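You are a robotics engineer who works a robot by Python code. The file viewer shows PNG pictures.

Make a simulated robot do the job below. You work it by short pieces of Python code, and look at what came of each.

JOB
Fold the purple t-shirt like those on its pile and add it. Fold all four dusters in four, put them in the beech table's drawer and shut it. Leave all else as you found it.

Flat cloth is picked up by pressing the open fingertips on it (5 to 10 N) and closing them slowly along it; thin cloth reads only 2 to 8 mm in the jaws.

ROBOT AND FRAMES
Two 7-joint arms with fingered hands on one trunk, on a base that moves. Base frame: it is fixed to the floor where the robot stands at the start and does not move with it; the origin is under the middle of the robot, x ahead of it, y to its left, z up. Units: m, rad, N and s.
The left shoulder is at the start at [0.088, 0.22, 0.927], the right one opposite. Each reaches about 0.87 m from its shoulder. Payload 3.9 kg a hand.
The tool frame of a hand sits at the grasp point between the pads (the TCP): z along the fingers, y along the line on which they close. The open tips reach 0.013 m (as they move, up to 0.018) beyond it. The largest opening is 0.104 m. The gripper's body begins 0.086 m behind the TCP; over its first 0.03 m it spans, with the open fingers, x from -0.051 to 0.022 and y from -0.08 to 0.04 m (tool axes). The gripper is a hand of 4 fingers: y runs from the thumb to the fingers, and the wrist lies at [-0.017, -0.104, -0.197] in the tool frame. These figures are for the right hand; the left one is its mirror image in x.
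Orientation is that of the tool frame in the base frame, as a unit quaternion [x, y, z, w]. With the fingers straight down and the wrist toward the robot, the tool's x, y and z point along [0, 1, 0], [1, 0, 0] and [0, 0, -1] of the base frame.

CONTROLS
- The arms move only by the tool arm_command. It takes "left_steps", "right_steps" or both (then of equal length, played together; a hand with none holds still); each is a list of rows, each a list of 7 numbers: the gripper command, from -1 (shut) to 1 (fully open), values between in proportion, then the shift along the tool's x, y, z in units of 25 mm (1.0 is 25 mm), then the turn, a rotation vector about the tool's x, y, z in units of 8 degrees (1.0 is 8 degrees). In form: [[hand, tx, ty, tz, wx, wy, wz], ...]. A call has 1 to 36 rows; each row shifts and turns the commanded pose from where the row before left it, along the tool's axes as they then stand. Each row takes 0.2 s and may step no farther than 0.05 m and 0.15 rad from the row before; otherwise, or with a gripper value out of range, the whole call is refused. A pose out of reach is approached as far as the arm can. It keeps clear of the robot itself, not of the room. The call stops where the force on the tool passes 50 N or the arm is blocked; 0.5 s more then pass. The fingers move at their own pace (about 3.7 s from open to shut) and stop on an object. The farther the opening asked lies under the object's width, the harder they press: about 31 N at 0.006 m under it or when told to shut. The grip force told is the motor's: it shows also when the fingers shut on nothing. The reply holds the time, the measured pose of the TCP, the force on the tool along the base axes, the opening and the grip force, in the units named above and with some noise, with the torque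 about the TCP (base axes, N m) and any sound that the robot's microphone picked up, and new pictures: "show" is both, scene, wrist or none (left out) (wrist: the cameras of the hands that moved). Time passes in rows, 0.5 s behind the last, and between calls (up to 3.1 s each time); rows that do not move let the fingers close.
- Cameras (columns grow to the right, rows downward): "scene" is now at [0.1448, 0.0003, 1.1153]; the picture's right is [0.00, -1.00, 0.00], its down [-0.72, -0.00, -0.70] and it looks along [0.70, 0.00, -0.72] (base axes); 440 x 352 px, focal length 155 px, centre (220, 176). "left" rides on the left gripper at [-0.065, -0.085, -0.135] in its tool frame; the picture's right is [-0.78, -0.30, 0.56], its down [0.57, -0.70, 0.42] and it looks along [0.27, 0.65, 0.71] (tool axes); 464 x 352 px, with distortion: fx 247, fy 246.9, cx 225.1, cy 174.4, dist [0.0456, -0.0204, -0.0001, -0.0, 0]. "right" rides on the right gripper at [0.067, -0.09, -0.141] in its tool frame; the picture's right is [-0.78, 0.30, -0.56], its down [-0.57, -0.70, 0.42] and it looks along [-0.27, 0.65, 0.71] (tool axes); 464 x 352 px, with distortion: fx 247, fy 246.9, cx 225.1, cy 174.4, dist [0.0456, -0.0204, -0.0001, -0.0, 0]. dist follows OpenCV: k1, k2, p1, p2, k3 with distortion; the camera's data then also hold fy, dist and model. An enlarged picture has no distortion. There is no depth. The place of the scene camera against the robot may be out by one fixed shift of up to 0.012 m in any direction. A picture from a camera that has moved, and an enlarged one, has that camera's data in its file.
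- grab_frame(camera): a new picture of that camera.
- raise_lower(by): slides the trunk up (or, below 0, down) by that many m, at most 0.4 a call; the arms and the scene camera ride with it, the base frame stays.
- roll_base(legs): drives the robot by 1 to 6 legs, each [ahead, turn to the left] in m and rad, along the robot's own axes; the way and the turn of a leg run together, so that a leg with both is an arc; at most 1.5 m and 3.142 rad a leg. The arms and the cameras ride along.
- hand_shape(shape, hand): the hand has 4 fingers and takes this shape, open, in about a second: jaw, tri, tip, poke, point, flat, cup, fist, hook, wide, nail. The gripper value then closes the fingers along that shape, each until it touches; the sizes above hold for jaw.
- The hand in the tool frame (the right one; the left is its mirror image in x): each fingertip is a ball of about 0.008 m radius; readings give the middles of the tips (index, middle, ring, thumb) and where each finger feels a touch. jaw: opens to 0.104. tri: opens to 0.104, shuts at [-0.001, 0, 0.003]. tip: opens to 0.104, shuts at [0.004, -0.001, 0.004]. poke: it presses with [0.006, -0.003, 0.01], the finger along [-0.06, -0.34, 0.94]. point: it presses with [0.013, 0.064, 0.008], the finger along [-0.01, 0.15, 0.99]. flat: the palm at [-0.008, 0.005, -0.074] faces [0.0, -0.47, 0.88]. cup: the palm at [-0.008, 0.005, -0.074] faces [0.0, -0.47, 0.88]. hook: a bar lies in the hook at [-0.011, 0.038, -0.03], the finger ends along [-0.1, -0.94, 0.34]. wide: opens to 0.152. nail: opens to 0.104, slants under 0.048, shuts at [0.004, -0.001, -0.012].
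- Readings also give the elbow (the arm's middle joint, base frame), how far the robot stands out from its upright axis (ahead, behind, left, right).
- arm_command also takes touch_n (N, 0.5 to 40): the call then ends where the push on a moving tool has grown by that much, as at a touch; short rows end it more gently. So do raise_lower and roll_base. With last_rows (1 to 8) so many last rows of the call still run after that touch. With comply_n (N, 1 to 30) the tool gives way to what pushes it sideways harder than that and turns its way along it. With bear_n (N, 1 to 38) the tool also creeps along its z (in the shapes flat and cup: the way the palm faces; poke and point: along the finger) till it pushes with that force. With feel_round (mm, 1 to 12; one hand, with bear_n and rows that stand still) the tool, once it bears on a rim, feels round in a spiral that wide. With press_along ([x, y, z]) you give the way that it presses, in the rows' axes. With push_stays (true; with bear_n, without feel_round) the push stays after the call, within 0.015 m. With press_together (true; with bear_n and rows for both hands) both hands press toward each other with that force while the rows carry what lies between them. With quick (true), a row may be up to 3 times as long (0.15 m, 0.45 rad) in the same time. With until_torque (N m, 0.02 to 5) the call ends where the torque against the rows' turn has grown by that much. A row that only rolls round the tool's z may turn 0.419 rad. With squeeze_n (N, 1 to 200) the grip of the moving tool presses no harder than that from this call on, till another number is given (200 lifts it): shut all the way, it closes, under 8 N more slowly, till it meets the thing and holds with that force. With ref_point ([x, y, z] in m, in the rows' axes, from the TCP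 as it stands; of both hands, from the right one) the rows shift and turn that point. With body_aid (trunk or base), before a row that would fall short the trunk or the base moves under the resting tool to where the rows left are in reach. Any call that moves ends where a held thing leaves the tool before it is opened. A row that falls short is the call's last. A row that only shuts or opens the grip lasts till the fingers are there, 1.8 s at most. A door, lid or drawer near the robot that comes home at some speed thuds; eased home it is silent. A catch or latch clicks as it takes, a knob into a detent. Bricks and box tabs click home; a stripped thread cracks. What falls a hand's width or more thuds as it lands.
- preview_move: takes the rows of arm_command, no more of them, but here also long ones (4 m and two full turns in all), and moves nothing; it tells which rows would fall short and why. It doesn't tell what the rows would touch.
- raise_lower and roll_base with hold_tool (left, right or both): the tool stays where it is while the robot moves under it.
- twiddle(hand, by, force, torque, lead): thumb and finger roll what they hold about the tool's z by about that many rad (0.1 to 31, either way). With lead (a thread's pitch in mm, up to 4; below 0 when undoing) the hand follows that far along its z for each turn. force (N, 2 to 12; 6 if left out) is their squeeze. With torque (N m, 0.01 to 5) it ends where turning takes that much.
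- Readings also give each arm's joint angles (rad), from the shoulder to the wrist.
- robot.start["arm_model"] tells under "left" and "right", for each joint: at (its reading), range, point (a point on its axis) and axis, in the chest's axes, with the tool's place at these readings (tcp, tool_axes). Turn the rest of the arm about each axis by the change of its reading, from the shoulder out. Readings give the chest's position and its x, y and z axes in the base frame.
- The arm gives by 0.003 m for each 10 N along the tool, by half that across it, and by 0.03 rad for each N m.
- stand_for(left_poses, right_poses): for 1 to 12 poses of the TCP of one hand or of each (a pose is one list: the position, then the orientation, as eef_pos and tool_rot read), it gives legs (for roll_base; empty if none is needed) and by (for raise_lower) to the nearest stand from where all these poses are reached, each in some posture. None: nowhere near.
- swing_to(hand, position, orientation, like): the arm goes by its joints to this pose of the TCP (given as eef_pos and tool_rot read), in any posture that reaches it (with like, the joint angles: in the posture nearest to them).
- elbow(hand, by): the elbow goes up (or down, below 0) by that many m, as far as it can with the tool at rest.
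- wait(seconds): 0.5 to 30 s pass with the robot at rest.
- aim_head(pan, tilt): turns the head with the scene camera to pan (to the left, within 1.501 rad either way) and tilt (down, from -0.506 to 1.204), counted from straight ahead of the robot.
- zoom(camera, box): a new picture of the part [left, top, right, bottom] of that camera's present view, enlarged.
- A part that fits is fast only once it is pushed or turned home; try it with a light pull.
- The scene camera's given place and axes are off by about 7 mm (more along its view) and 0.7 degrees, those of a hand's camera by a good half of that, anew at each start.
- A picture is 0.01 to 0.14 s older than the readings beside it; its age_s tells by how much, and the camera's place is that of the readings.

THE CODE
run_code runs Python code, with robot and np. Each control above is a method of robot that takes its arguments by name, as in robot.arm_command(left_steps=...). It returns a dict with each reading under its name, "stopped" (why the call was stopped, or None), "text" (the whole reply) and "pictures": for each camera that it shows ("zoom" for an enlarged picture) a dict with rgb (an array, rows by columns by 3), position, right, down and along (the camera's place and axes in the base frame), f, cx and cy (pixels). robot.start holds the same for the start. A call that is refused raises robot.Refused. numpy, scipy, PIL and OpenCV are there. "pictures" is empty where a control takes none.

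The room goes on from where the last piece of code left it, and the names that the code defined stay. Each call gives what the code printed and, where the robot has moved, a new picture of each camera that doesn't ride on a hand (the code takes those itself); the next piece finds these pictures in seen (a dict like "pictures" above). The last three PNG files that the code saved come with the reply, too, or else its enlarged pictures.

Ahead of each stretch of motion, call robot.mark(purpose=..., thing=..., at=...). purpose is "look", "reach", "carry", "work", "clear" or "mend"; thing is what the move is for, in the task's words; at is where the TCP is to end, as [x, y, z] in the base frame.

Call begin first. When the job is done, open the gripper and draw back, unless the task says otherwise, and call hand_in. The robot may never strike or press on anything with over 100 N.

Request:
begin()

```text
The code runs in /workdir/runs/start0.
time_s: 0.0
left_eef_pos: [0.576, 0.1863, 0.9115]
left_tool_rot: [0.709, 0.705, 0.001, 0.004]
left_wrist_force: [0.0, 0.0, 0.0]
left_ft_torque: [0.0, 0.0, 0.0]
left_gripper_width: 0.1037
left_grasp_force: 0.1
left_shape: jaw
left_fingertips: [[-0.0112, 0.0585, 0.0031], [0.0113, 0.0603, 0.0037], [0.0348, 0.06, 0.0001], [0.0005, -0.0598, 0.001]]
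left_joint angles: [1.105, 1.148, -0.543, 2.07, 1.164, -1.696, 0.981]
left_elbow: [0.2812, 0.437, 0.922]
right_eef_pos: [0.5471, -0.2635, 0.8872]
right_tool_rot: [0.708, 0.706, 0.001, 0.004]
right_wrist_force: [0.0, 0.0, 0.0]
right_ft_torque: [0.0, 0.0, 0.0]
right_gripper_width: 0.1037
right_grasp_force: 0.1
right_shape: jaw
right_fingertips: [[0.0118, 0.0586, 0.0032], [-0.0107, 0.0597, 0.0044], [-0.0355, 0.0595, 0.0004], [0.0, -0.0594, 0.0013]]
right_joint angles: [1.031, 1.548, -0.55, 1.827, -1.691, 1.395, -2.571]
right_elbow: [0.1919, -0.4869, 0.9739]
trunk travel left (down, up): [-0.369, 0.571]
robot x, y, heading: [-0.0008, 0.0015, 0.001]
stands out: [0.65, 0.24, 0.51, 0.55]
chest position: [0.0002, 0.0001, 0.9161]
chest axes: [[1.0, 0.0, -0.0002], [0.0, 1.0, 0.0], [0.0002, 0.0, 1.0]]
head pan, tilt: [0.003, 0.801]
at 0 s; pictures: scene
```

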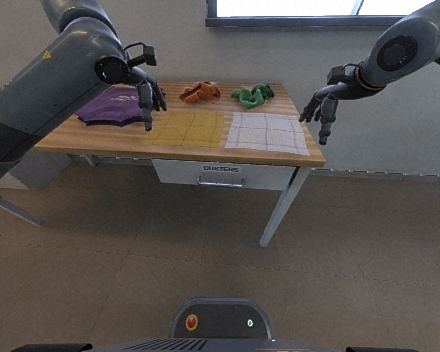

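```python
from PIL import Image
import cv2, json
print(robot.start.keys())
print(robot.start['arm_model'])
p=robot.start['pictures']['scene']
print({k:v for k,v in p.items() if k!='rgb'})
def save(pic,name,scale=1):
    im=Image.fromarray(np.asarray(pic['rgb']).astype(np.uint8))
    if scale!=1: im=im.resize((int(im.width*scale),int(im.height*scale)),Image.LANCZOS)
    im.save(name)
z=robot.zoom(camera='scene',box=[130,60,340,228])
print(z.keys()); print({k:v for k,v in z['pictures']['zoom'].items() if k!='rgb'}, z['pictures']['zoom']['rgb'].shape)
save(z['pictures']['zoom'],'z1.png')
l=robot.grab_frame(camera='left'); r=robot.grab_frame(camera='right')
save(l['pictures']['left'],'l.png',2); save(r['pictures']['right'],'r.png',2)
```

```text
dict_keys(['stopped', 'text', 'time_s', 'left_eef_pos', 'left_tool_rot', 'left_wrist_force', 'left_ft_torque', 'left_gripper_width', 'left_grasp_force', 'left_shape', 'left_fingertips', 'left_joint angles', 'left_elbow', 'right_eef_pos', 'right_tool_rot', 'right_wrist_force', 'right_ft_torque', 'right_gripper_width', 'right_grasp_force', 'right_shape', 'right_fingertips', 'right_joint angles', 'right_elbow', 'trunk travel left (down, up)', 'robot x, y, heading', 'stands out', 'chest position', 'chest axes', 'head pan, tilt', 'pictures', 'arm_model'])
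{'left': {'at': [1.10392, 1.1479, -0.54227, 2.07031, 1.16396, -1.69576, 0.9814], 'range': [[-1.15192, 2.96706], [-0.40143, 2.56563], [-2.56563, 2.56563], [0.03491, 2.51327], [-2.86234, 2.86234], [-2.00713, 2.00713], [-3.00197, 3.00197]], 'point': [[0.0698, 0.1536, 0.0001], [0.0882, 0.2197, 0.0109], [0.1394, 0.2895, 0.0054], [0.2808, 0.4374, 0.0065], [0.3458, 0.3613, 0.0592], [0.4697, 0.2043, 0.1914], [0.5031, 0.204, 0.1477]], 'axis': [[0.0, -0.9553, -0.2955], [0.4499, -0.2639, 0.8532], [-0.5908, -0.8044, 0.0628], [0.3415, -0.3198, -0.8838], [-0.3586, 0.8249, -0.437], [-0.6627, -0.5547, -0.5031], [-0.6076, 0.0054, 0.7943]], 'slides': [False, False, False, False, False, False, False], 'tcp': [0.5755, 0.1864, -0.0043], 'tool_axes': [[0.0045, 1.0, -0.0034], [1.0, -0.0045, 0.0072], [0.0072, -0.0035, -1.0]]}, 'right': {'at': [1.03149, 1.54776, -0.54995, 1.82701, -1.69192, 1.39434, -2.5707], 'range': [[-1.15192, 2.96706], [-0.40143, 2.56563], [-2.56563, 2.56563], [0.03491, 2.51327], [-2.86234, 2.86234], [-2.00713, 2.00713], [-3.00197, 3.00197]], 'point': [[0.0698, -0.1535, 0.0001], [0.0875, -0.2201, 0.0096], [0.1111, -0.3028, 0.0204], [0.192, -0.487, 0.0578], [0.2899, -0.4543, 0.1039], [0.4411, -0.2794, 0.1674], [0.4745, -0.2796, 0.1237]], 'axis': [[0.0, -0.9553, 0.2955], [-0.5135, -0.2536, -0.8198], [0.2724, -0.9541, 0.1245], [-0.4254, -0.0033, 0.905], [0.7659, 0.5315, 0.3619], [-0.4272, 0.8413, -0.3312], [0.6075, -0.0042, -0.7943]], 'slides': [False, False, False, False, False, False, False], 'tcp': [0.5469, -0.2635, -0.0285], 'tool_axes': [[0.0023, 1.0, -0.0035], [1.0, -0.0023, 0.0072], [0.0072, -0.0036, -1.0]]}}
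{'position': array([1.4480e-01, 3.0000e-04, 1.1153e+00]), 'right': array([ 0.0032, -1.    ,  0.    ]), 'down': array([-0.7188, -0.0023, -0.6952]), 'along': array([ 0.6952,  0.0022, -0.7188]), 'f': 154.7, 'cx': 220.0, 'cy': 176.0, 'age_s': 0.094}
dict_keys(['stopped', 'text', '2.10 times; it has an f, cx and cy of its own', 'pictures'])
{'position': array([1.4480e-01, 3.0000e-04, 1.1153e+00]), 'right': array([ 0.0032, -1.    ,  0.    ]), 'down': array([-0.7188, -0.0023, -0.6952]), 'along': array([ 0.6952,  0.0022, -0.7188]), 'f': 324.1, 'cx': 188.6, 'cy': 243.0, 'age_s': 0.094} (352, 440, 3)
at 0 s; pictures: z1.png, l.png, r.png
```

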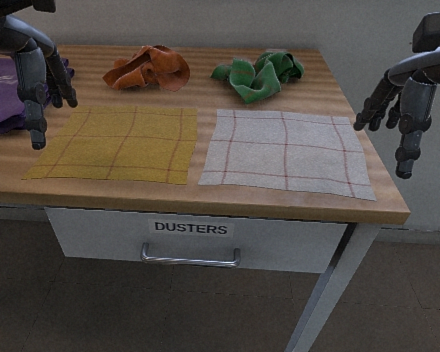

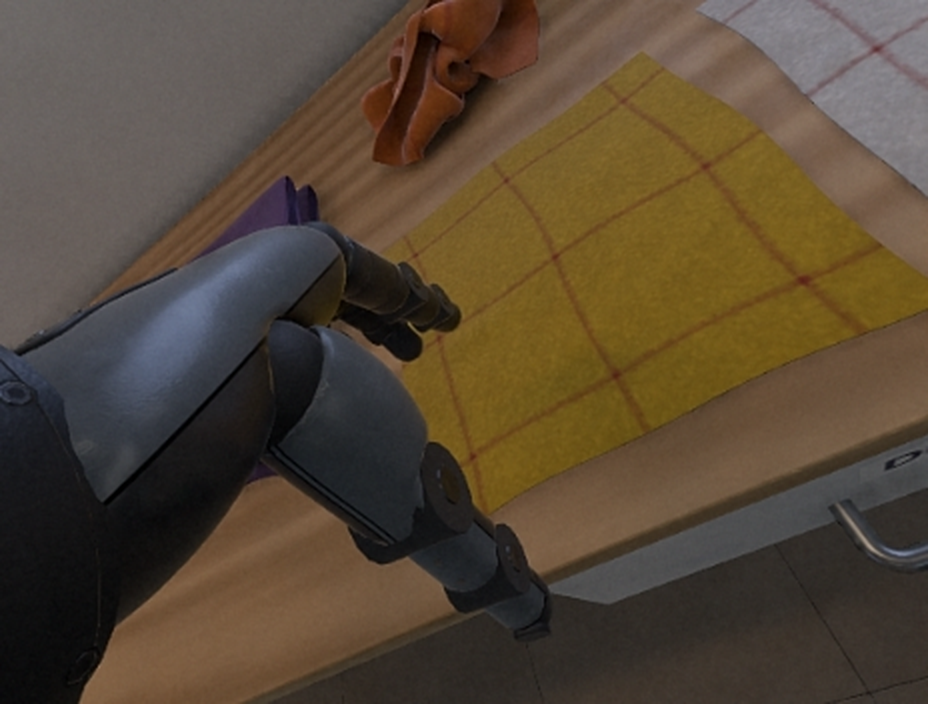

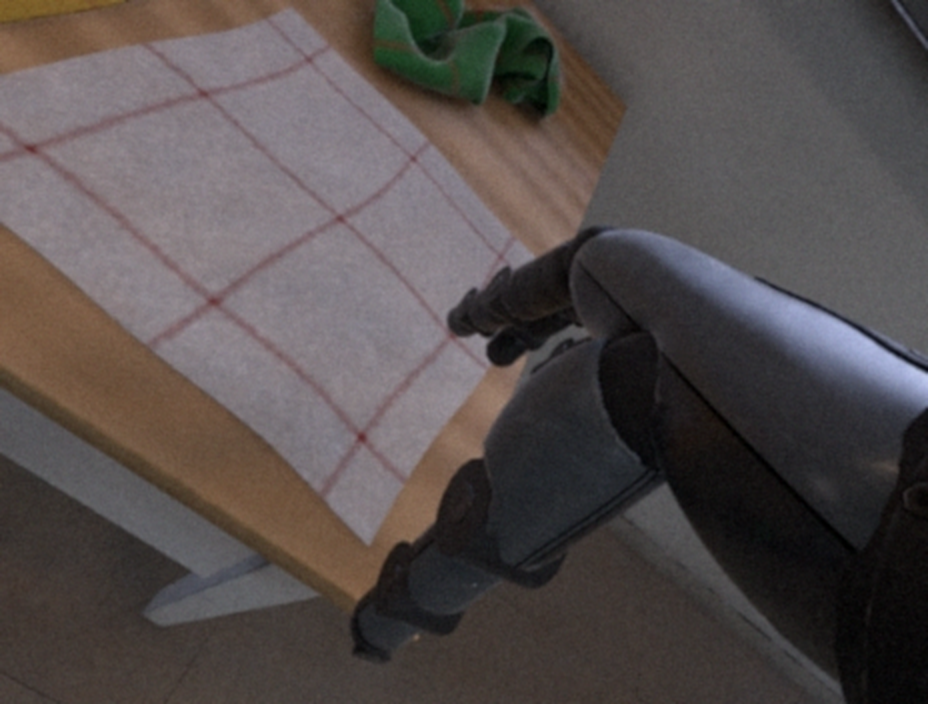

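```python
z=robot.zoom(camera='scene',box=[20,50,180,178]); save(z['pictures']['zoom'],'z1.png',2)
robot.mark(purpose='look',thing='purple t-shirt and its pile',at=[0.576,0.186,0.91])
r=robot.aim_head(pan=0.75,tilt=0.6)
print(r['text'])
save(r['pictures']['scene'],'s.png',2)
```

```text
time_s: 1.5
left_eef_pos: [0.576, 0.1863, 0.9115]
left_tool_rot: [0.709, 0.705, 0.001, 0.004]
left_wrist_force: [0.0, 0.2, 0.0]
left_ft_torque: [-0.02, 0.0, -0.02]
left_gripper_width: 0.1037
left_grasp_force: 0.1
left_shape: jaw
left_fingertips: [[-0.0112, 0.0585, 0.0031], [0.0113, 0.0603, 0.0037], [0.0348, 0.06, 0.0001], [0.0005, -0.0598, 0.001]]
left_joint angles: [1.105, 1.148, -0.543, 2.07, 1.164, -1.696, 0.981]
left_elbow: [0.2812, 0.437, 0.922]
right_eef_pos: [0.5471, -0.2635, 0.8872]
right_tool_rot: [0.708, 0.706, 0.001, 0.004]
right_wrist_force: [0.0, -0.1, 0.0]
right_ft_torque: [0.02, 0.0, 0.01]
right_gripper_width: 0.1037
right_grasp_force: 0.1
right_shape: jaw
right_fingertips: [[0.0118, 0.0586, 0.0032], [-0.0107, 0.0597, 0.0044], [-0.0355, 0.0595, 0.0004], [0.0, -0.0594, 0.0013]]
right_joint angles: [1.031, 1.548, -0.55, 1.827, -1.691, 1.395, -2.571]
right_elbow: [0.1919, -0.4869, 0.9739]
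trunk travel left (down, up): [-0.369, 0.571]
robot x, y, heading: [-0.0008, 0.0015, 0.001]
stands out: [0.65, 0.24, 0.51, 0.55]
chest position: [0.0002, 0.0001, 0.9161]
chest axes: [[1.0, 0.0, -0.0002], [0.0, 1.0, 0.0], [0.0002, 0.0, 1.0]]
head pan, tilt: [0.749, 0.6]
at 2 s; pictures: scene, z1.png, s.png
```

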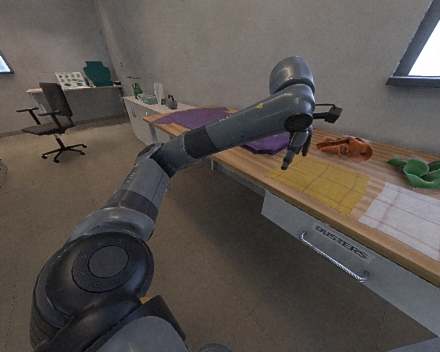

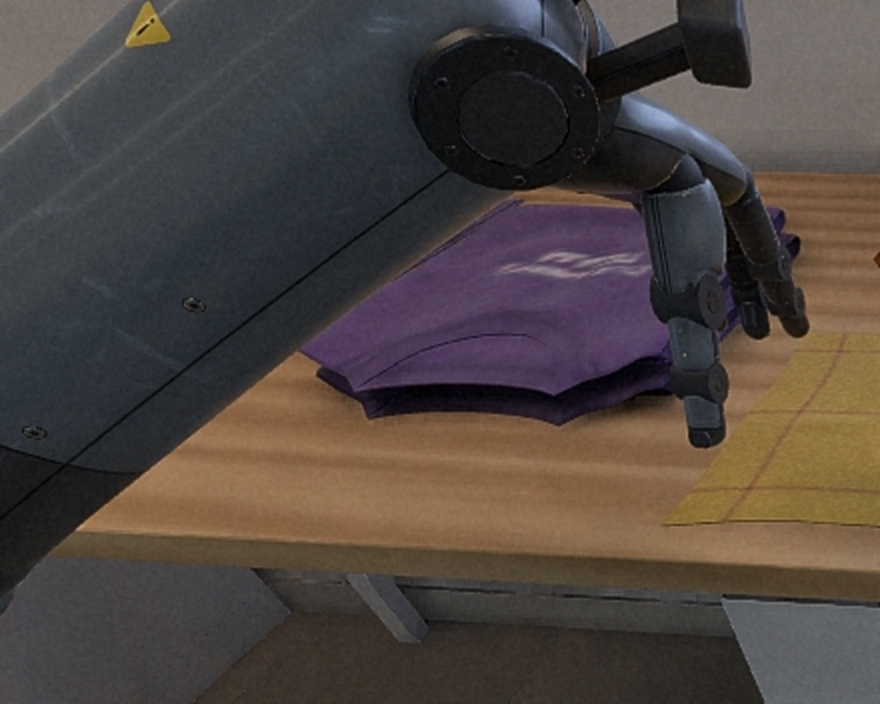

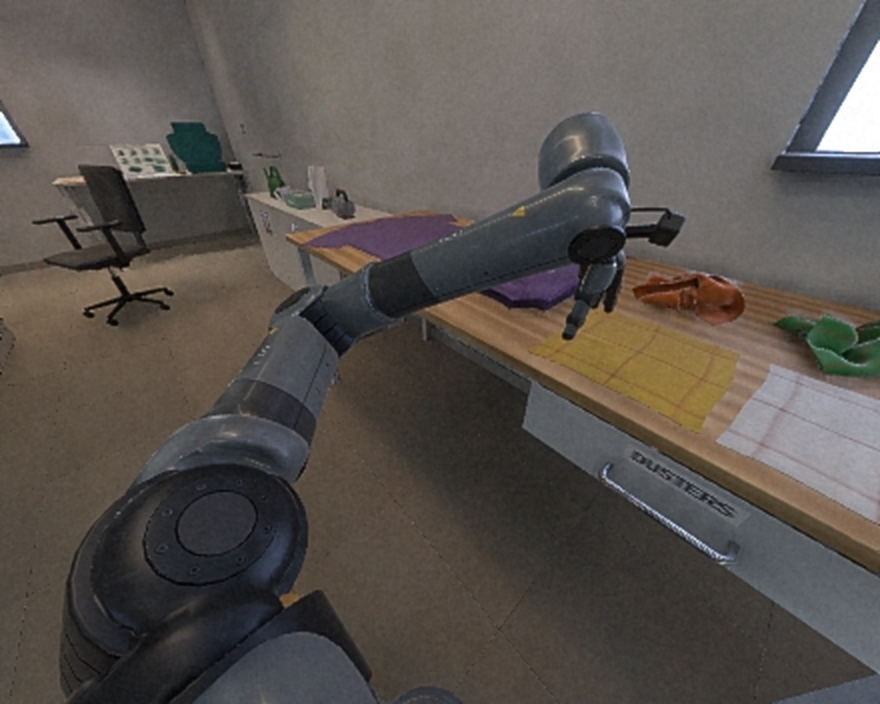

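```python
from scipy.spatial.transform import Rotation as Rot
S0=robot.start['pictures']['scene']; L0=l['pictures']['left']; 
R0=robot.grab_frame(camera='right')['pictures']['right']
S1=seen['scene']
print({k:v for k,v in L0.items() if k!='rgb'})
def KD(p):
    K=np.array([[p['f'],0,p['cx']],[0,p.get('fy',p['f']),p['cy']],[0,0,1.]])
    D=np.array(p.get('dist',[0,0,0,0,0]),float)
    return K,D
def CR(p): return np.array([p['right'],p['down'],p['along']],float)
def ray(p,u,v):
    K,D=KD(p)
    xy=cv2.undistortPoints(np.array([[[u,v]]],float),K,D)[0,0]
    d=CR(p).T@np.array([xy[0],xy[1],1.]); return np.array(p['position'],float),d/np.linalg.norm(d)
def onz(p,u,v,z):
    o,d=ray(p,u,v); return o+d*(z-o[2])/d[2]
def proj(p,P):
    K,D=KD(p); P=np.atleast_2d(np.array(P,float))
    Q=(P-np.array(p['position']))@CR(p).T
    x=Q[:,0]/Q[:,2]; y=Q[:,1]/Q[:,2]; r2=x*x+y*y
    s=1+D[0]*r2+D[1]*r2*r2
    uv=np.stack([K[0,0]*x*s+K[0,2],K[1,1]*y*s+K[1,2]],1)
    uv[(Q[:,2]<=0.01)|((r2>2.2)&(D[0]!=0))]=-1e4
    return uv
def tri(obs):
    A=np.zeros((3,3)); b=np.zeros(3); rs=[]
    for p,u,v in obs:
        o,d=ray(p,u,v); M=np.eye(3)-np.outer(d,d); A+=M; b+=M@o; rs.append((o,M))
    X=np.linalg.solve(A,b); return X,[round(float(np.linalg.norm(M@(X-o))),4) for o,M in rs]
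np.set_printoptions(precision=4,suppress=True)
z=robot.zoom(camera='scene',box=[120,80,280,208]); save(z['pictures']['zoom'],'z1.png',2)
z=robot.zoom(camera='scene',box=[260,120,440,264]); Z2=z['pictures']['zoom']; save(Z2,'z2.png',2)
save(S0,'s0.png',3)
```

```text
{'position': array([0.4891, 0.1245, 1.0453]), 'right': array([-0.2963, -0.7771, -0.5552]), 'down': array([-0.6957,  0.5739, -0.432 ]), 'along': array([ 0.6544,  0.2582, -0.7107]), 'f': 247.0, 'cx': 225.1, 'cy': 174.4, 'fy': 246.9, 'dist': array([ 0.0456, -0.0204, -0.0001, -0.    ,  0.    ]), 'model': 'radial', 'age_s': 0.081}
at 2 s; pictures: z1.png, z2.png, s0.png
```

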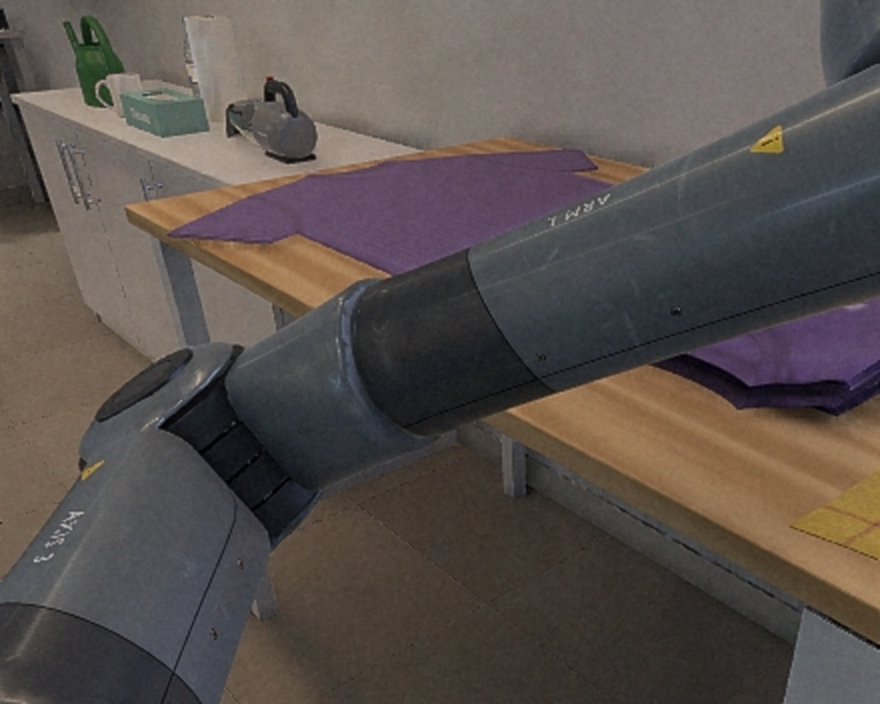

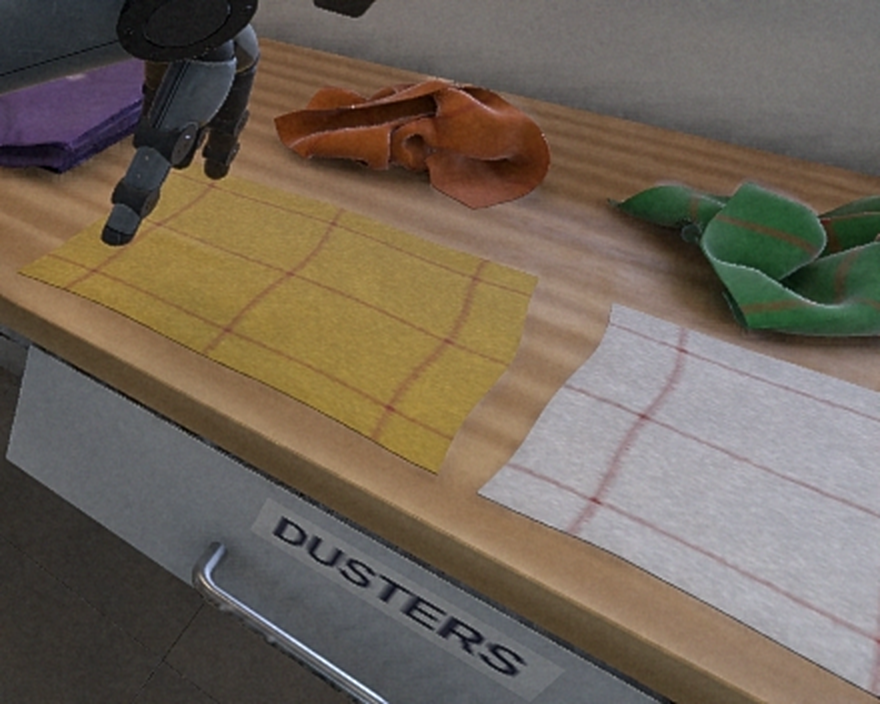

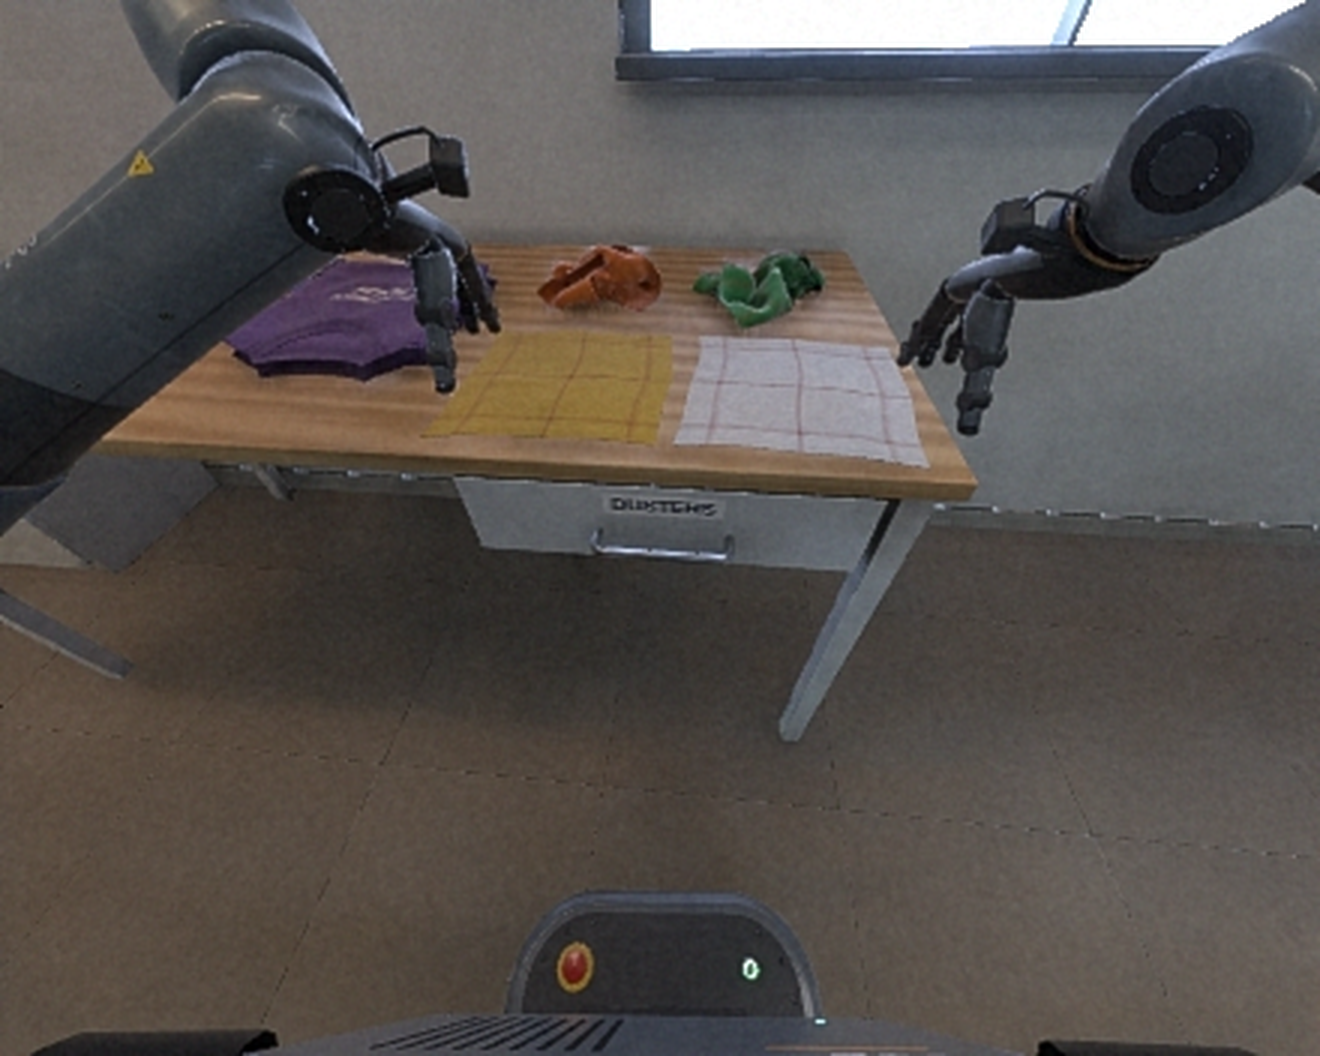

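```python
for a,b in [((555,257),(291,273)),((617,373),(228,331)),((803,281),(389,408)),((706,167),(448,341)),((641,52),(537,278))]:
    print(tri([(L0,a[0]/2,a[1]/2),(Z2,b[0]/2,b[1]/2)]))
for a,b in [((31,149),(596,501)),((204,93),(642,416)),((291,9),(612,304))]:
    print(tri([(R0,a[0]/2,a[1]/2),(Z2,b[0]/2,b[1]/2)]))
print(tri([(R0,369/2,545/2),(S0,928/3,465/3)]))
print(tri([(R0,291/2,9/2),(L0,0,0)]) if False else '')
print('leg foot', onz(S0,790/3,740/3,0), onz(S0,124/3,677/3,0))
```

```text
(array([0.7009, 0.1212, 0.8253]), [0.0003, 0.0003])
(array([0.6217, 0.1329, 0.8109]), [0.002, 0.002])
(array([0.6132, 0.0396, 0.8075]), [0.0017, 0.0017])
(array([0.6989, 0.0261, 0.8153]), [0.0031, 0.0031])
(array([ 0.8175, -0.0076,  0.8199]), [0.0048, 0.0048])
(array([ 0.6119, -0.0604,  0.8022]), [0.0027, 0.0027])
(array([ 0.7126, -0.0771,  0.8031]), [0.003, 0.003])
(array([ 0.848 , -0.0588,  0.8039]), [0.0036, 0.0036])
(array([ 0.5277, -0.2773,  0.8143]), [0.0004, 0.0004])

leg foot [ 0.5406 -0.2999  0.    ] [0.6903 1.3694 0.    ]
at 2 s; pictures: none, as the robot has not moved
```

```python
def ortho(p,xr,yr,z,res=0.002,grid=0.1,name=None,marks=[]):
    # picture: up = +x, left = +y
    xs=np.arange(xr[1],xr[0],-res); ys=np.arange(yr[1],yr[0],-res)
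    X,Y=np.meshgrid(xs,ys,indexing='ij')
    uv=proj(p,np.stack([X.ravel(),Y.ravel(),np.full(X.size,z)],1)).astype(np.float32)-0.5
    im=cv2.remap(np.asarray(p['rgb']).astype(np.uint8),uv[:,0].reshape(X.shape),uv[:,1].reshape(X.shape),cv2.INTER_CUBIC)
    return im
def drawgrid(im,xr,yr,res,grid=0.1,marks=[]):
    im=np.ascontiguousarray(im.copy()); ov=im.copy()
    for x in np.arange(np.ceil(xr[0]/grid)*grid,xr[1],grid):
        v=int(round((xr[1]-x)/res)); cv2.line(ov,(0,v),(im.shape[1],v),(0,255,255),1)
    for y in np.arange(np.ceil(yr[0]/grid)*grid,yr[1],grid):
        u=int(round((yr[1]-y)/res)); cv2.line(ov,(u,0),(u,im.shape[0]),(0,255,255),1)
    im=cv2.addWeighted(im,0.75,ov,0.25,0)
    for x in np.arange(np.ceil(xr[0]/grid)*grid,xr[1],grid):
        v=int(round((xr[1]-x)/res)); cv2.putText(im,'%.2f'%x,(2,v-2),0,0.4,(255,255,0),1)
    for y in np.arange(np.ceil(yr[0]/grid)*grid,yr[1],grid):
        u=int(round((yr[1]-y)/res)); cv2.putText(im,'%.2f'%y,(u+2,12),0,0.4,(255,255,0),1)
    for m in marks:
        cv2.circle(im,(int(round((yr[1]-m[1])/res)),int(round((xr[1]-m[0])/res))),4,(255,0,0),1)
    return im
xr=(0.4,1.4); yr=(-0.5,1.9)
im=ortho(S1,xr,yr,0.808); im0=ortho(S0,xr,yr,0.808)
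Image.fromarray(np.vstack([drawgrid(im,xr,yr,0.002),drawgrid(im0,xr,yr,0.002)])).save('o.png')
```

```text
at 2 s; pictures: o.png
```

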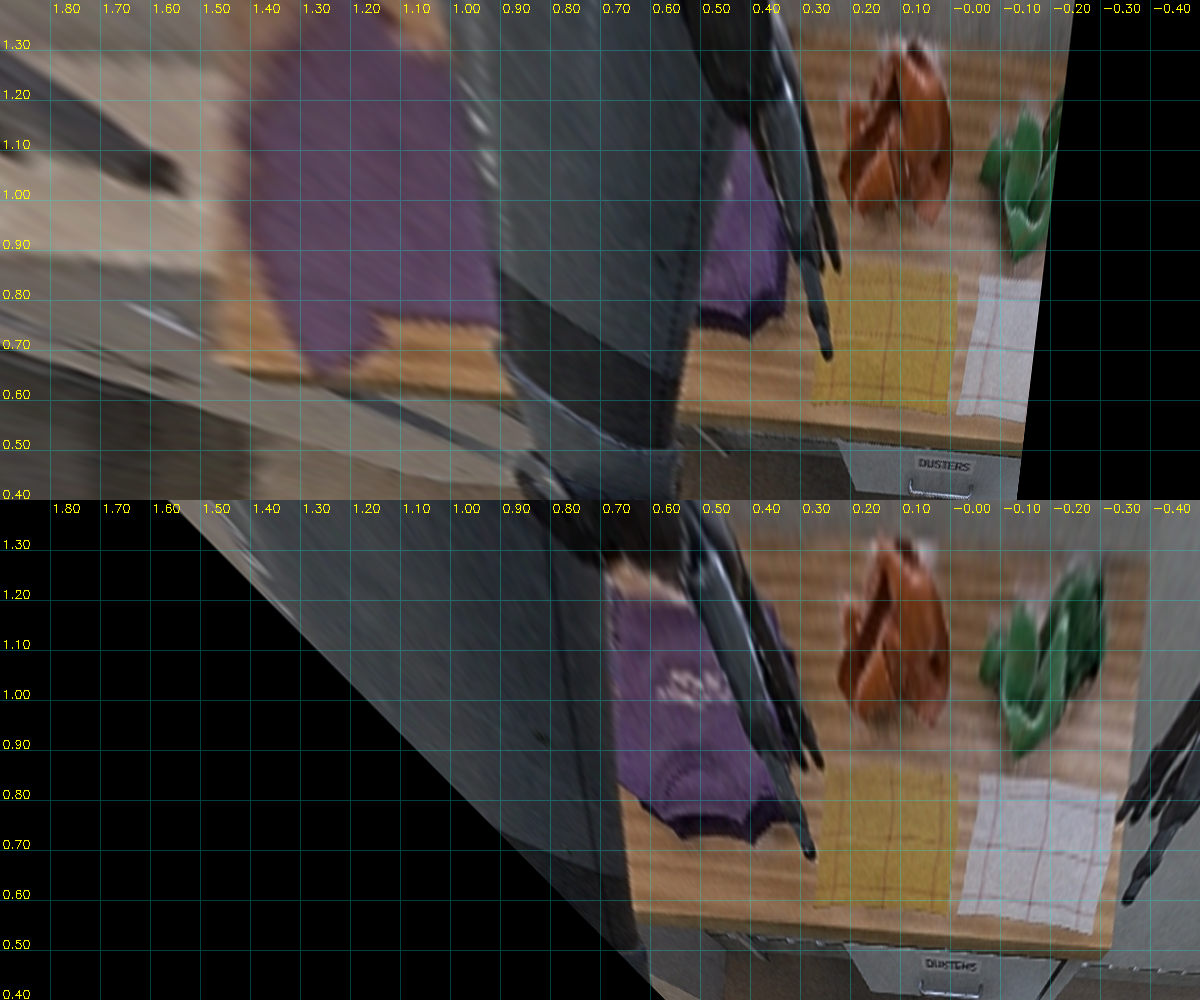

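```python
for zz in (0.15,0.2,0.25,0.3): print(zz,onz(S0,220,297,zz),onz(S0,169,338,zz),onz(S0,273,338,zz))
robot.mark(purpose='reach',thing='purple t-shirt',at=[0.576,0.186,1.26])
r=robot.raise_lower(by=0.35)
print(r['text'])
S2=robot.grab_frame(camera='scene')['pictures']['scene']; save(S2,'s.png',2)
L2=robot.grab_frame(camera='left')['pictures']['left']; save(L2,'l.png',2)
```

```text
0.15 [0.2465 0.0006 0.15  ] [0.1057 0.2201 0.15  ] [ 0.1072 -0.2284  0.15  ]
0.2 [0.2412 0.0006 0.2   ] [0.1077 0.2087 0.2   ] [ 0.1091 -0.2166  0.2   ]
0.25 [0.2359 0.0006 0.25  ] [0.1098 0.1973 0.25  ] [ 0.1111 -0.2047  0.25  ]
0.3 [0.2307 0.0006 0.3   ] [0.1118 0.186  0.3   ] [ 0.113  -0.1929  0.3   ]
time_s: 6.8
left_eef_pos: [0.5761, 0.1863, 1.2608]
left_tool_rot: [0.709, 0.705, 0.001, 0.004]
left_wrist_force: [0.0, 0.0, -0.1]
left_ft_torque: [0.0, -0.01, 0.0]
left_gripper_width: 0.1037
left_grasp_force: 0.2
left_shape: jaw
left_fingertips: [[-0.0112, 0.0585, 0.0031], [0.0113, 0.0603, 0.0037], [0.0348, 0.06, 0.0001], [0.0005, -0.0598, 0.001]]
left_joint angles: [1.103, 1.148, -0.543, 2.072, 1.164, -1.696, 0.981]
left_elbow: [0.281, 0.4379, 1.272]
right_eef_pos: [0.5474, -0.2634, 1.2357]
right_tool_rot: [0.708, 0.706, 0.001, 0.003]
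right_wrist_force: [0.2, -0.2, -0.3]
right_ft_torque: [0.04, 0.01, 0.01]
right_gripper_width: 0.1037
right_grasp_force: 0.0
right_shape: jaw
right_fingertips: [[0.0118, 0.0586, 0.0032], [-0.0107, 0.0597, 0.0044], [-0.035, 0.0604, -0.0004], [0.0, -0.0594, 0.0013]]
right_joint angles: [1.031, 1.55, -0.555, 1.829, -1.691, 1.391, -2.569]
right_elbow: [0.192, -0.4868, 1.3241]
trunk travel left (down, up): [-0.719, 0.221]
robot x, y, heading: [-0.0008, 0.0015, 0.001]
stands out: [0.65, 0.24, 0.51, 0.55]
chest position: [0.0006, -0.0001, 1.2658]
chest axes: [[1.0, 0.0, -0.0004], [0.0, 1.0, 0.0001], [0.0004, -0.0001, 1.0]]
head pan, tilt: [0.749, 0.6]
at 7 s; pictures: scene, s.png, l.png
```

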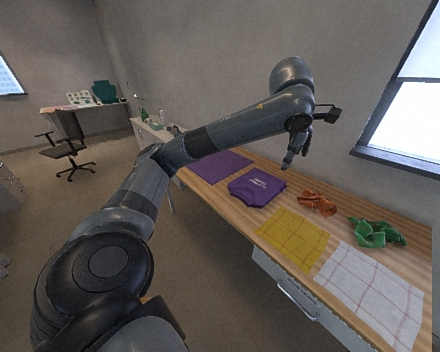

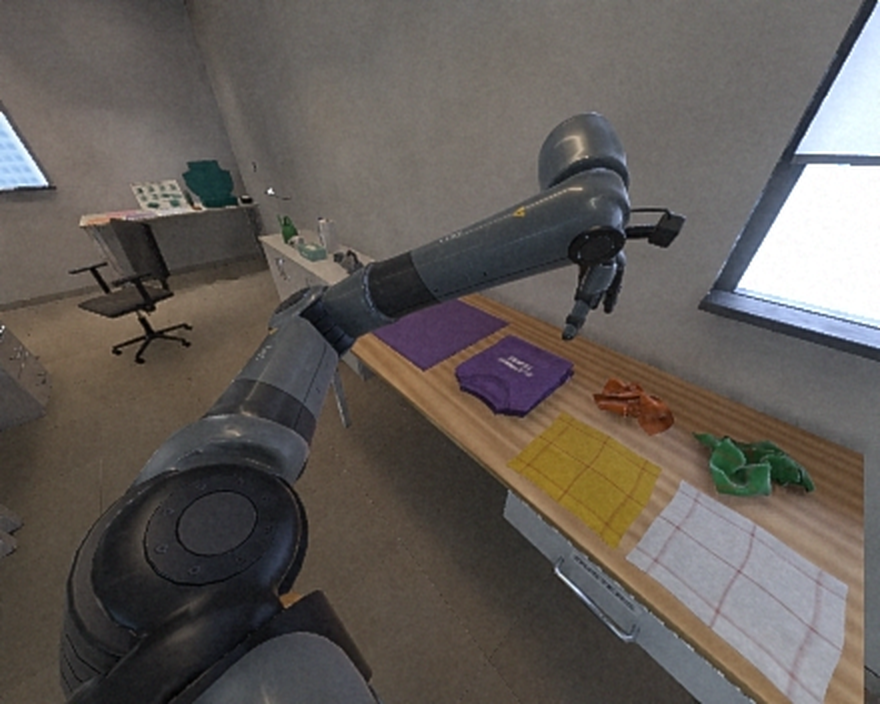

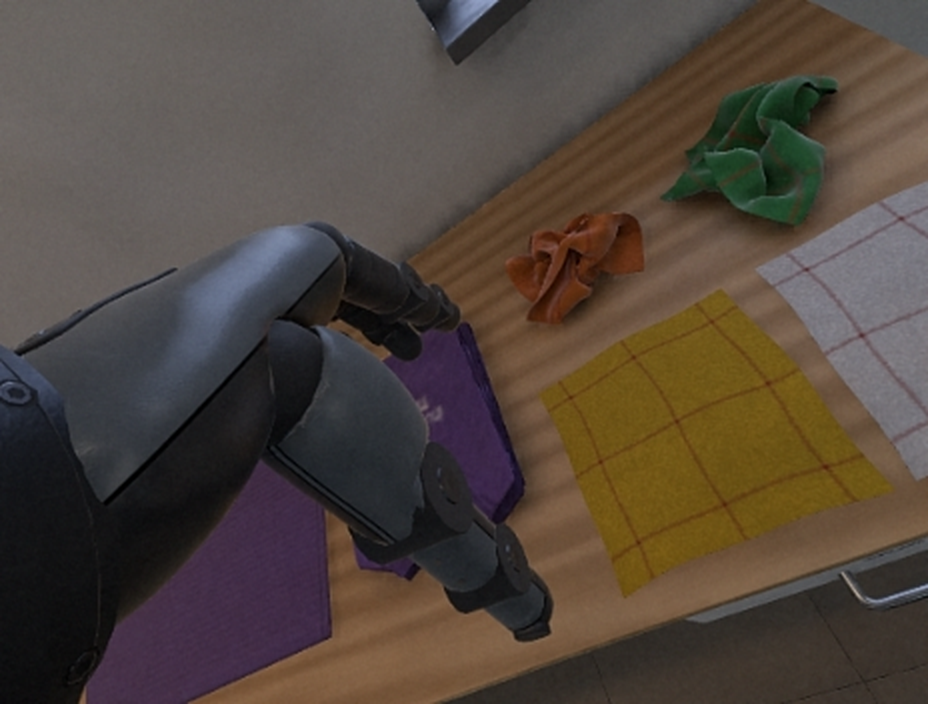

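```python
ZP=robot.zoom(camera='scene',box=[220,160,295,220])['pictures']['zoom']; save(ZP,'z1.png',2)
ZS=robot.zoom(camera='scene',box=[170,130,300,234])['pictures']['zoom']
xr=(0.5,1.4); yr=(0.2,1.3)
Image.fromarray(drawgrid(ortho(ZS,xr,yr,0.808,res=0.0012),xr,yr,0.0012)).save('o.png')
ZD=robot.zoom(camera='scene',box=[240,180,440,340])['pictures']['zoom']; save(ZD,'z2.png',2)
# table height from the two trunk heights
for a,b in [((555,257),(679,422)),((617,373),(725,505)),((803,281),(826,467)),((706,167),(768,384)),((641,52),(722,290))]:
    print(tri([(L0,a[0]/2,a[1]/2),(L2,b[0]/2,b[1]/2)]))
```

```text
(array([0.7324, 0.1185, 0.7928]), [0.0018, 0.0018])
(array([0.6334, 0.1311, 0.791 ]), [0.0003, 0.0003])
(array([0.6237, 0.0328, 0.7849]), [0.0008, 0.0008])
(array([0.7208, 0.0178, 0.7883]), [0.0004, 0.0004])
(array([ 0.8487, -0.0187,  0.7935]), [0.0013, 0.0013])
at 7 s; pictures: z1.png, o.png, z2.png
```

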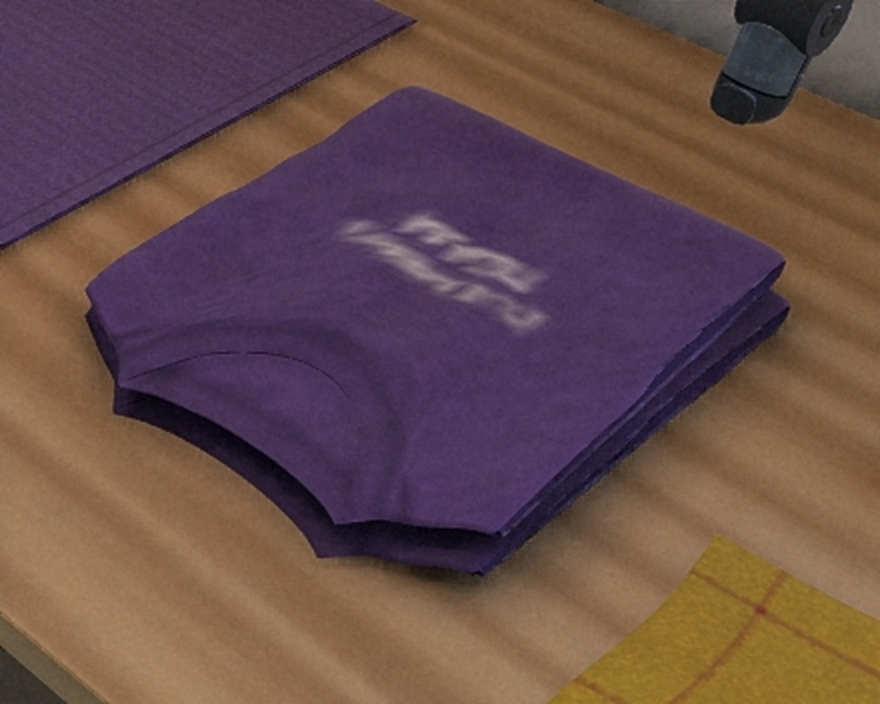

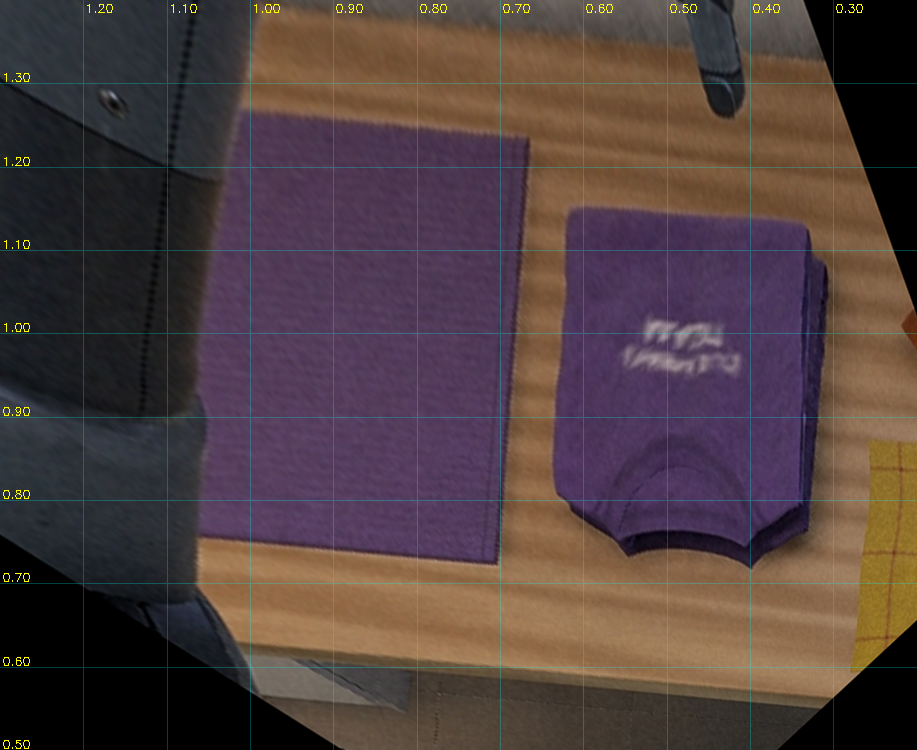

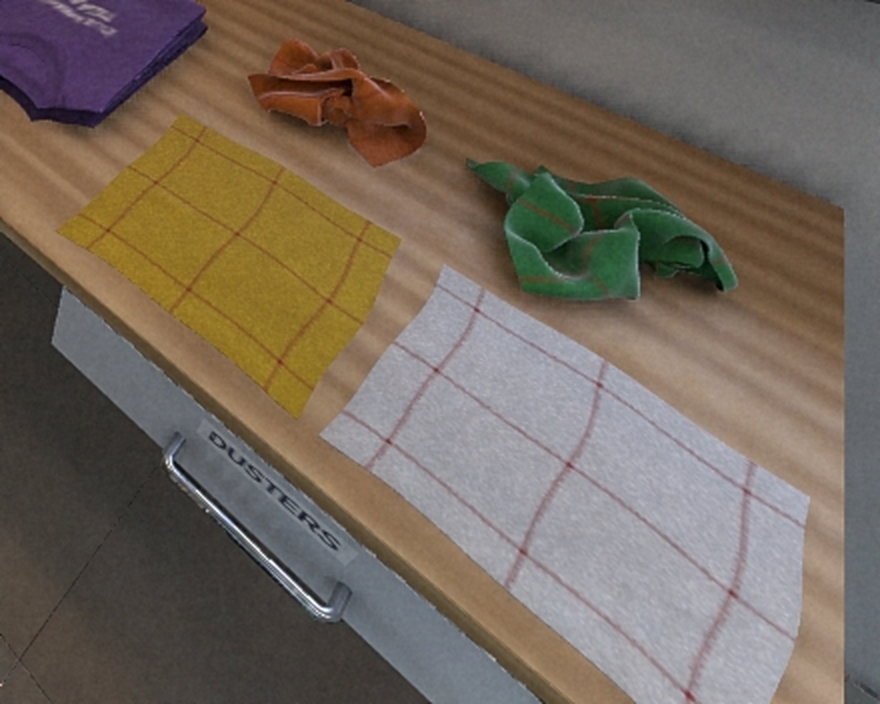

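```python
for a,b in [((291,273),(237,234)),((228,331),(190,289)),((389,408),(281,361)),((448,341),(330,301)),((537,278),(401,239)),((596,501),(389,441)),((642,416),(436,371)),((612,304),(444,265)),((17,272),(57,233)),((436,473),(298,418))]:
    print(tri([(Z2,a[0]/2,a[1]/2),(ZD,b[0]/2,b[1]/2)]))
xr=(0.4,1.5); yr=(-0.5,1.7)
Image.fromarray(drawgrid(ortho(S2,xr,yr,0.795,res=0.0018),xr,yr,0.0018)).save('o.png')
save(robot.zoom(camera='scene',box=[220,185,260,217])['pictures']['zoom'],'z1.png',2)
save(robot.zoom(camera='scene',box=[255,175,295,207])['pictures']['zoom'],'z2.png',2)
```

```text
(array([0.7312, 0.125 , 0.8088]), [0.0009, 0.0009])
(array([0.6357, 0.1367, 0.8013]), [0.0, 0.0])
(array([0.6237, 0.038 , 0.8014]), [0.0006, 0.0006])
(array([0.719 , 0.0225, 0.8062]), [0.0004, 0.0004])
(array([ 0.8512, -0.0138,  0.8087]), [0.0008, 0.0008])
(array([ 0.6156, -0.0582,  0.8029]), [0.0015, 0.0015])
(array([ 0.7109, -0.0743,  0.8073]), [0.0008, 0.0008])
(array([ 0.8465, -0.0565,  0.8085]), [0.001, 0.001])
(array([0.5934, 0.279 , 0.8065]), [0.0012, 0.0012])
(array([0.5807, 0.0081, 0.8021]), [0.0011, 0.0011])
at 7 s; pictures: o.png, z1.png, z2.png
```

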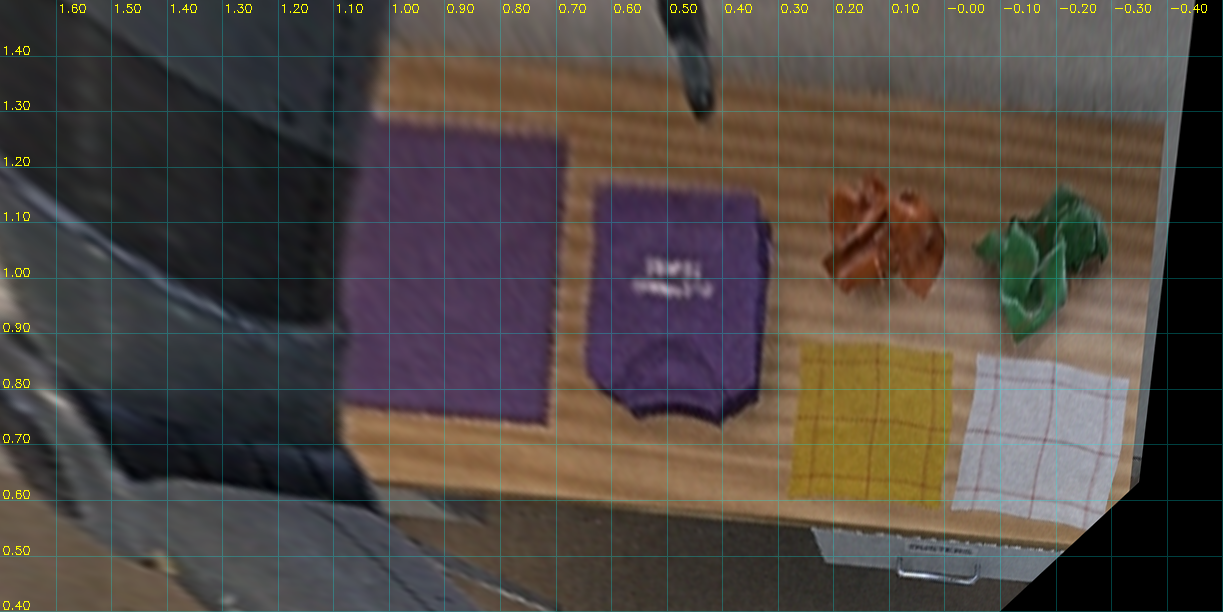

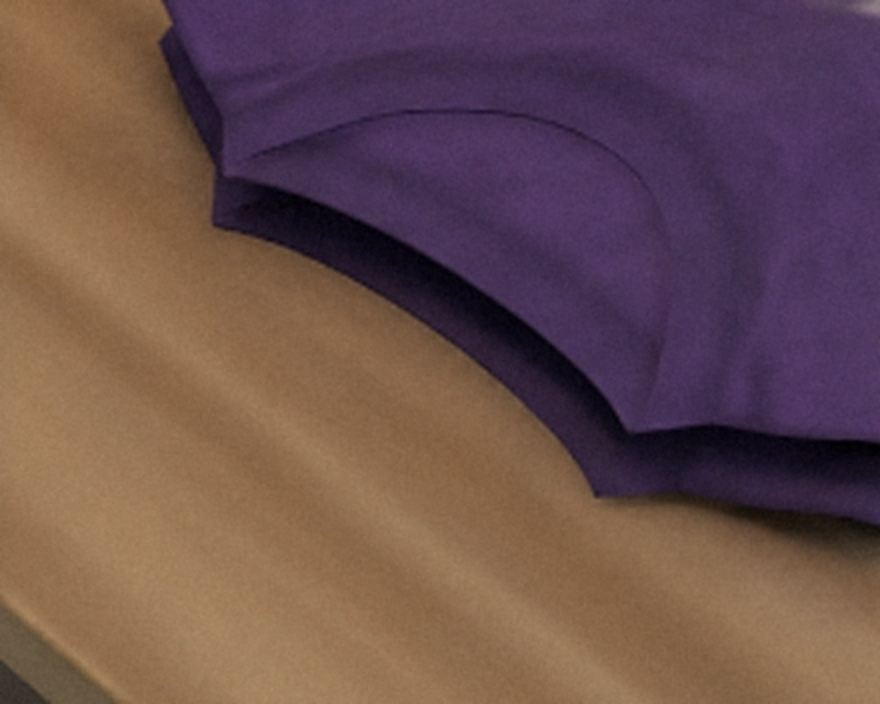

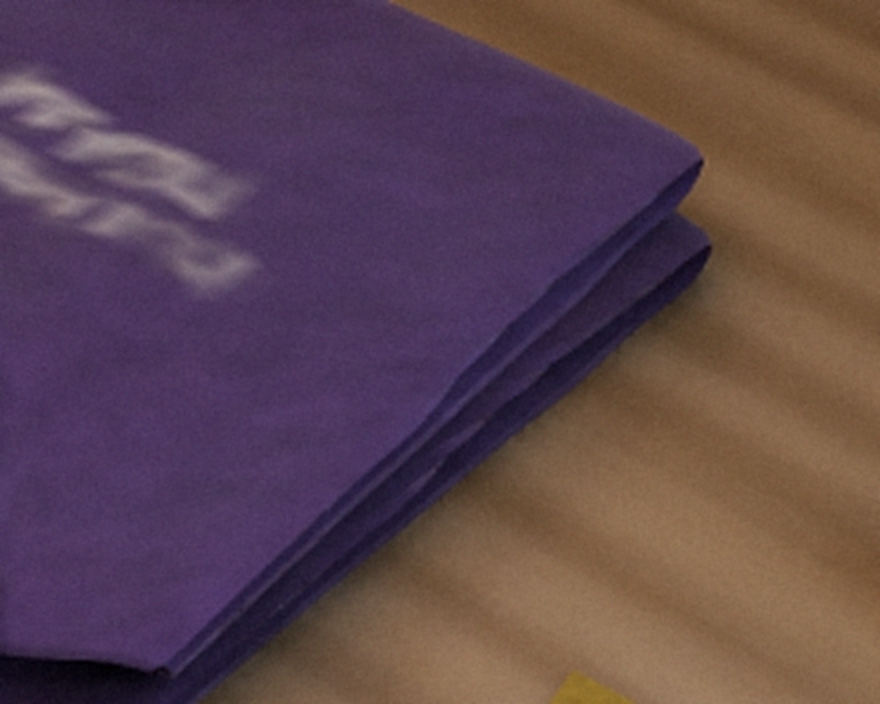

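```python
from scipy.optimize import least_squares, fsolve
TH=-0.088; O=np.array([0.515,-0.325]); ZT=0.80
def setframe(th,o):
    global TH,O,EU,EV
    TH=th; O=np.array(o,float); EU=np.array([np.cos(TH),np.sin(TH)]); EV=np.array([-np.sin(TH),np.cos(TH)])
setframe(TH,O)
def W(u,v,h=0): 
    p=O+u*EU+v*EV; return np.array([p[0],p[1],ZT+h])
def T(P): 
    d=np.array(P[:2])-O; return np.array([d@EU,d@EV,(P[2]-ZT) if len(P)>2 else 0])
def simlegs(p,legs):
    x,y,h=p
    for s,t in legs:
        if abs(t)<1e-6: x+=s*np.cos(h); y+=s*np.sin(h)
        else:
            R=s/t; x+=R*(np.sin(h+t)-np.sin(h)); y-=R*(np.cos(h+t)-np.cos(h)); h+=t
    return np.array([x,y,h])
st=r
p0=np.array(st['robot x, y, heading']); tgt=np.r_[W(-0.50,1.36)[:2],TH]
def mk(a): return [[0.1,a[0]],[a[1],0.0],[0.1,a[2]]]
a=fsolve(lambda a: simlegs(p0,mk(a))-tgt,[1.5,0.9,-1.6]); legs=[[float(x) for x in l_] for l_ in mk(a)]; print(tgt,legs)
robot.mark(purpose='reach',thing='purple t-shirt',at=[float(x) for x in W(0.07,1.55,0.45)])
st=robot.roll_base(legs=legs); print(st['stopped'],st['robot x, y, heading'])
st=robot.aim_head(pan=0.0,tilt=1.0)
S3=st['pictures']['scene']; save(S3,'s.png',2)
```

```text
[ 0.1365  1.0737 -0.088 ] [[0.1, 1.5619826960375573], [0.9488263989237531, 0.0], [0.1, -1.650982696037557]]
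None [0.1144, 1.0758, -0.096]
at 22 s; pictures: scene, s.png
```

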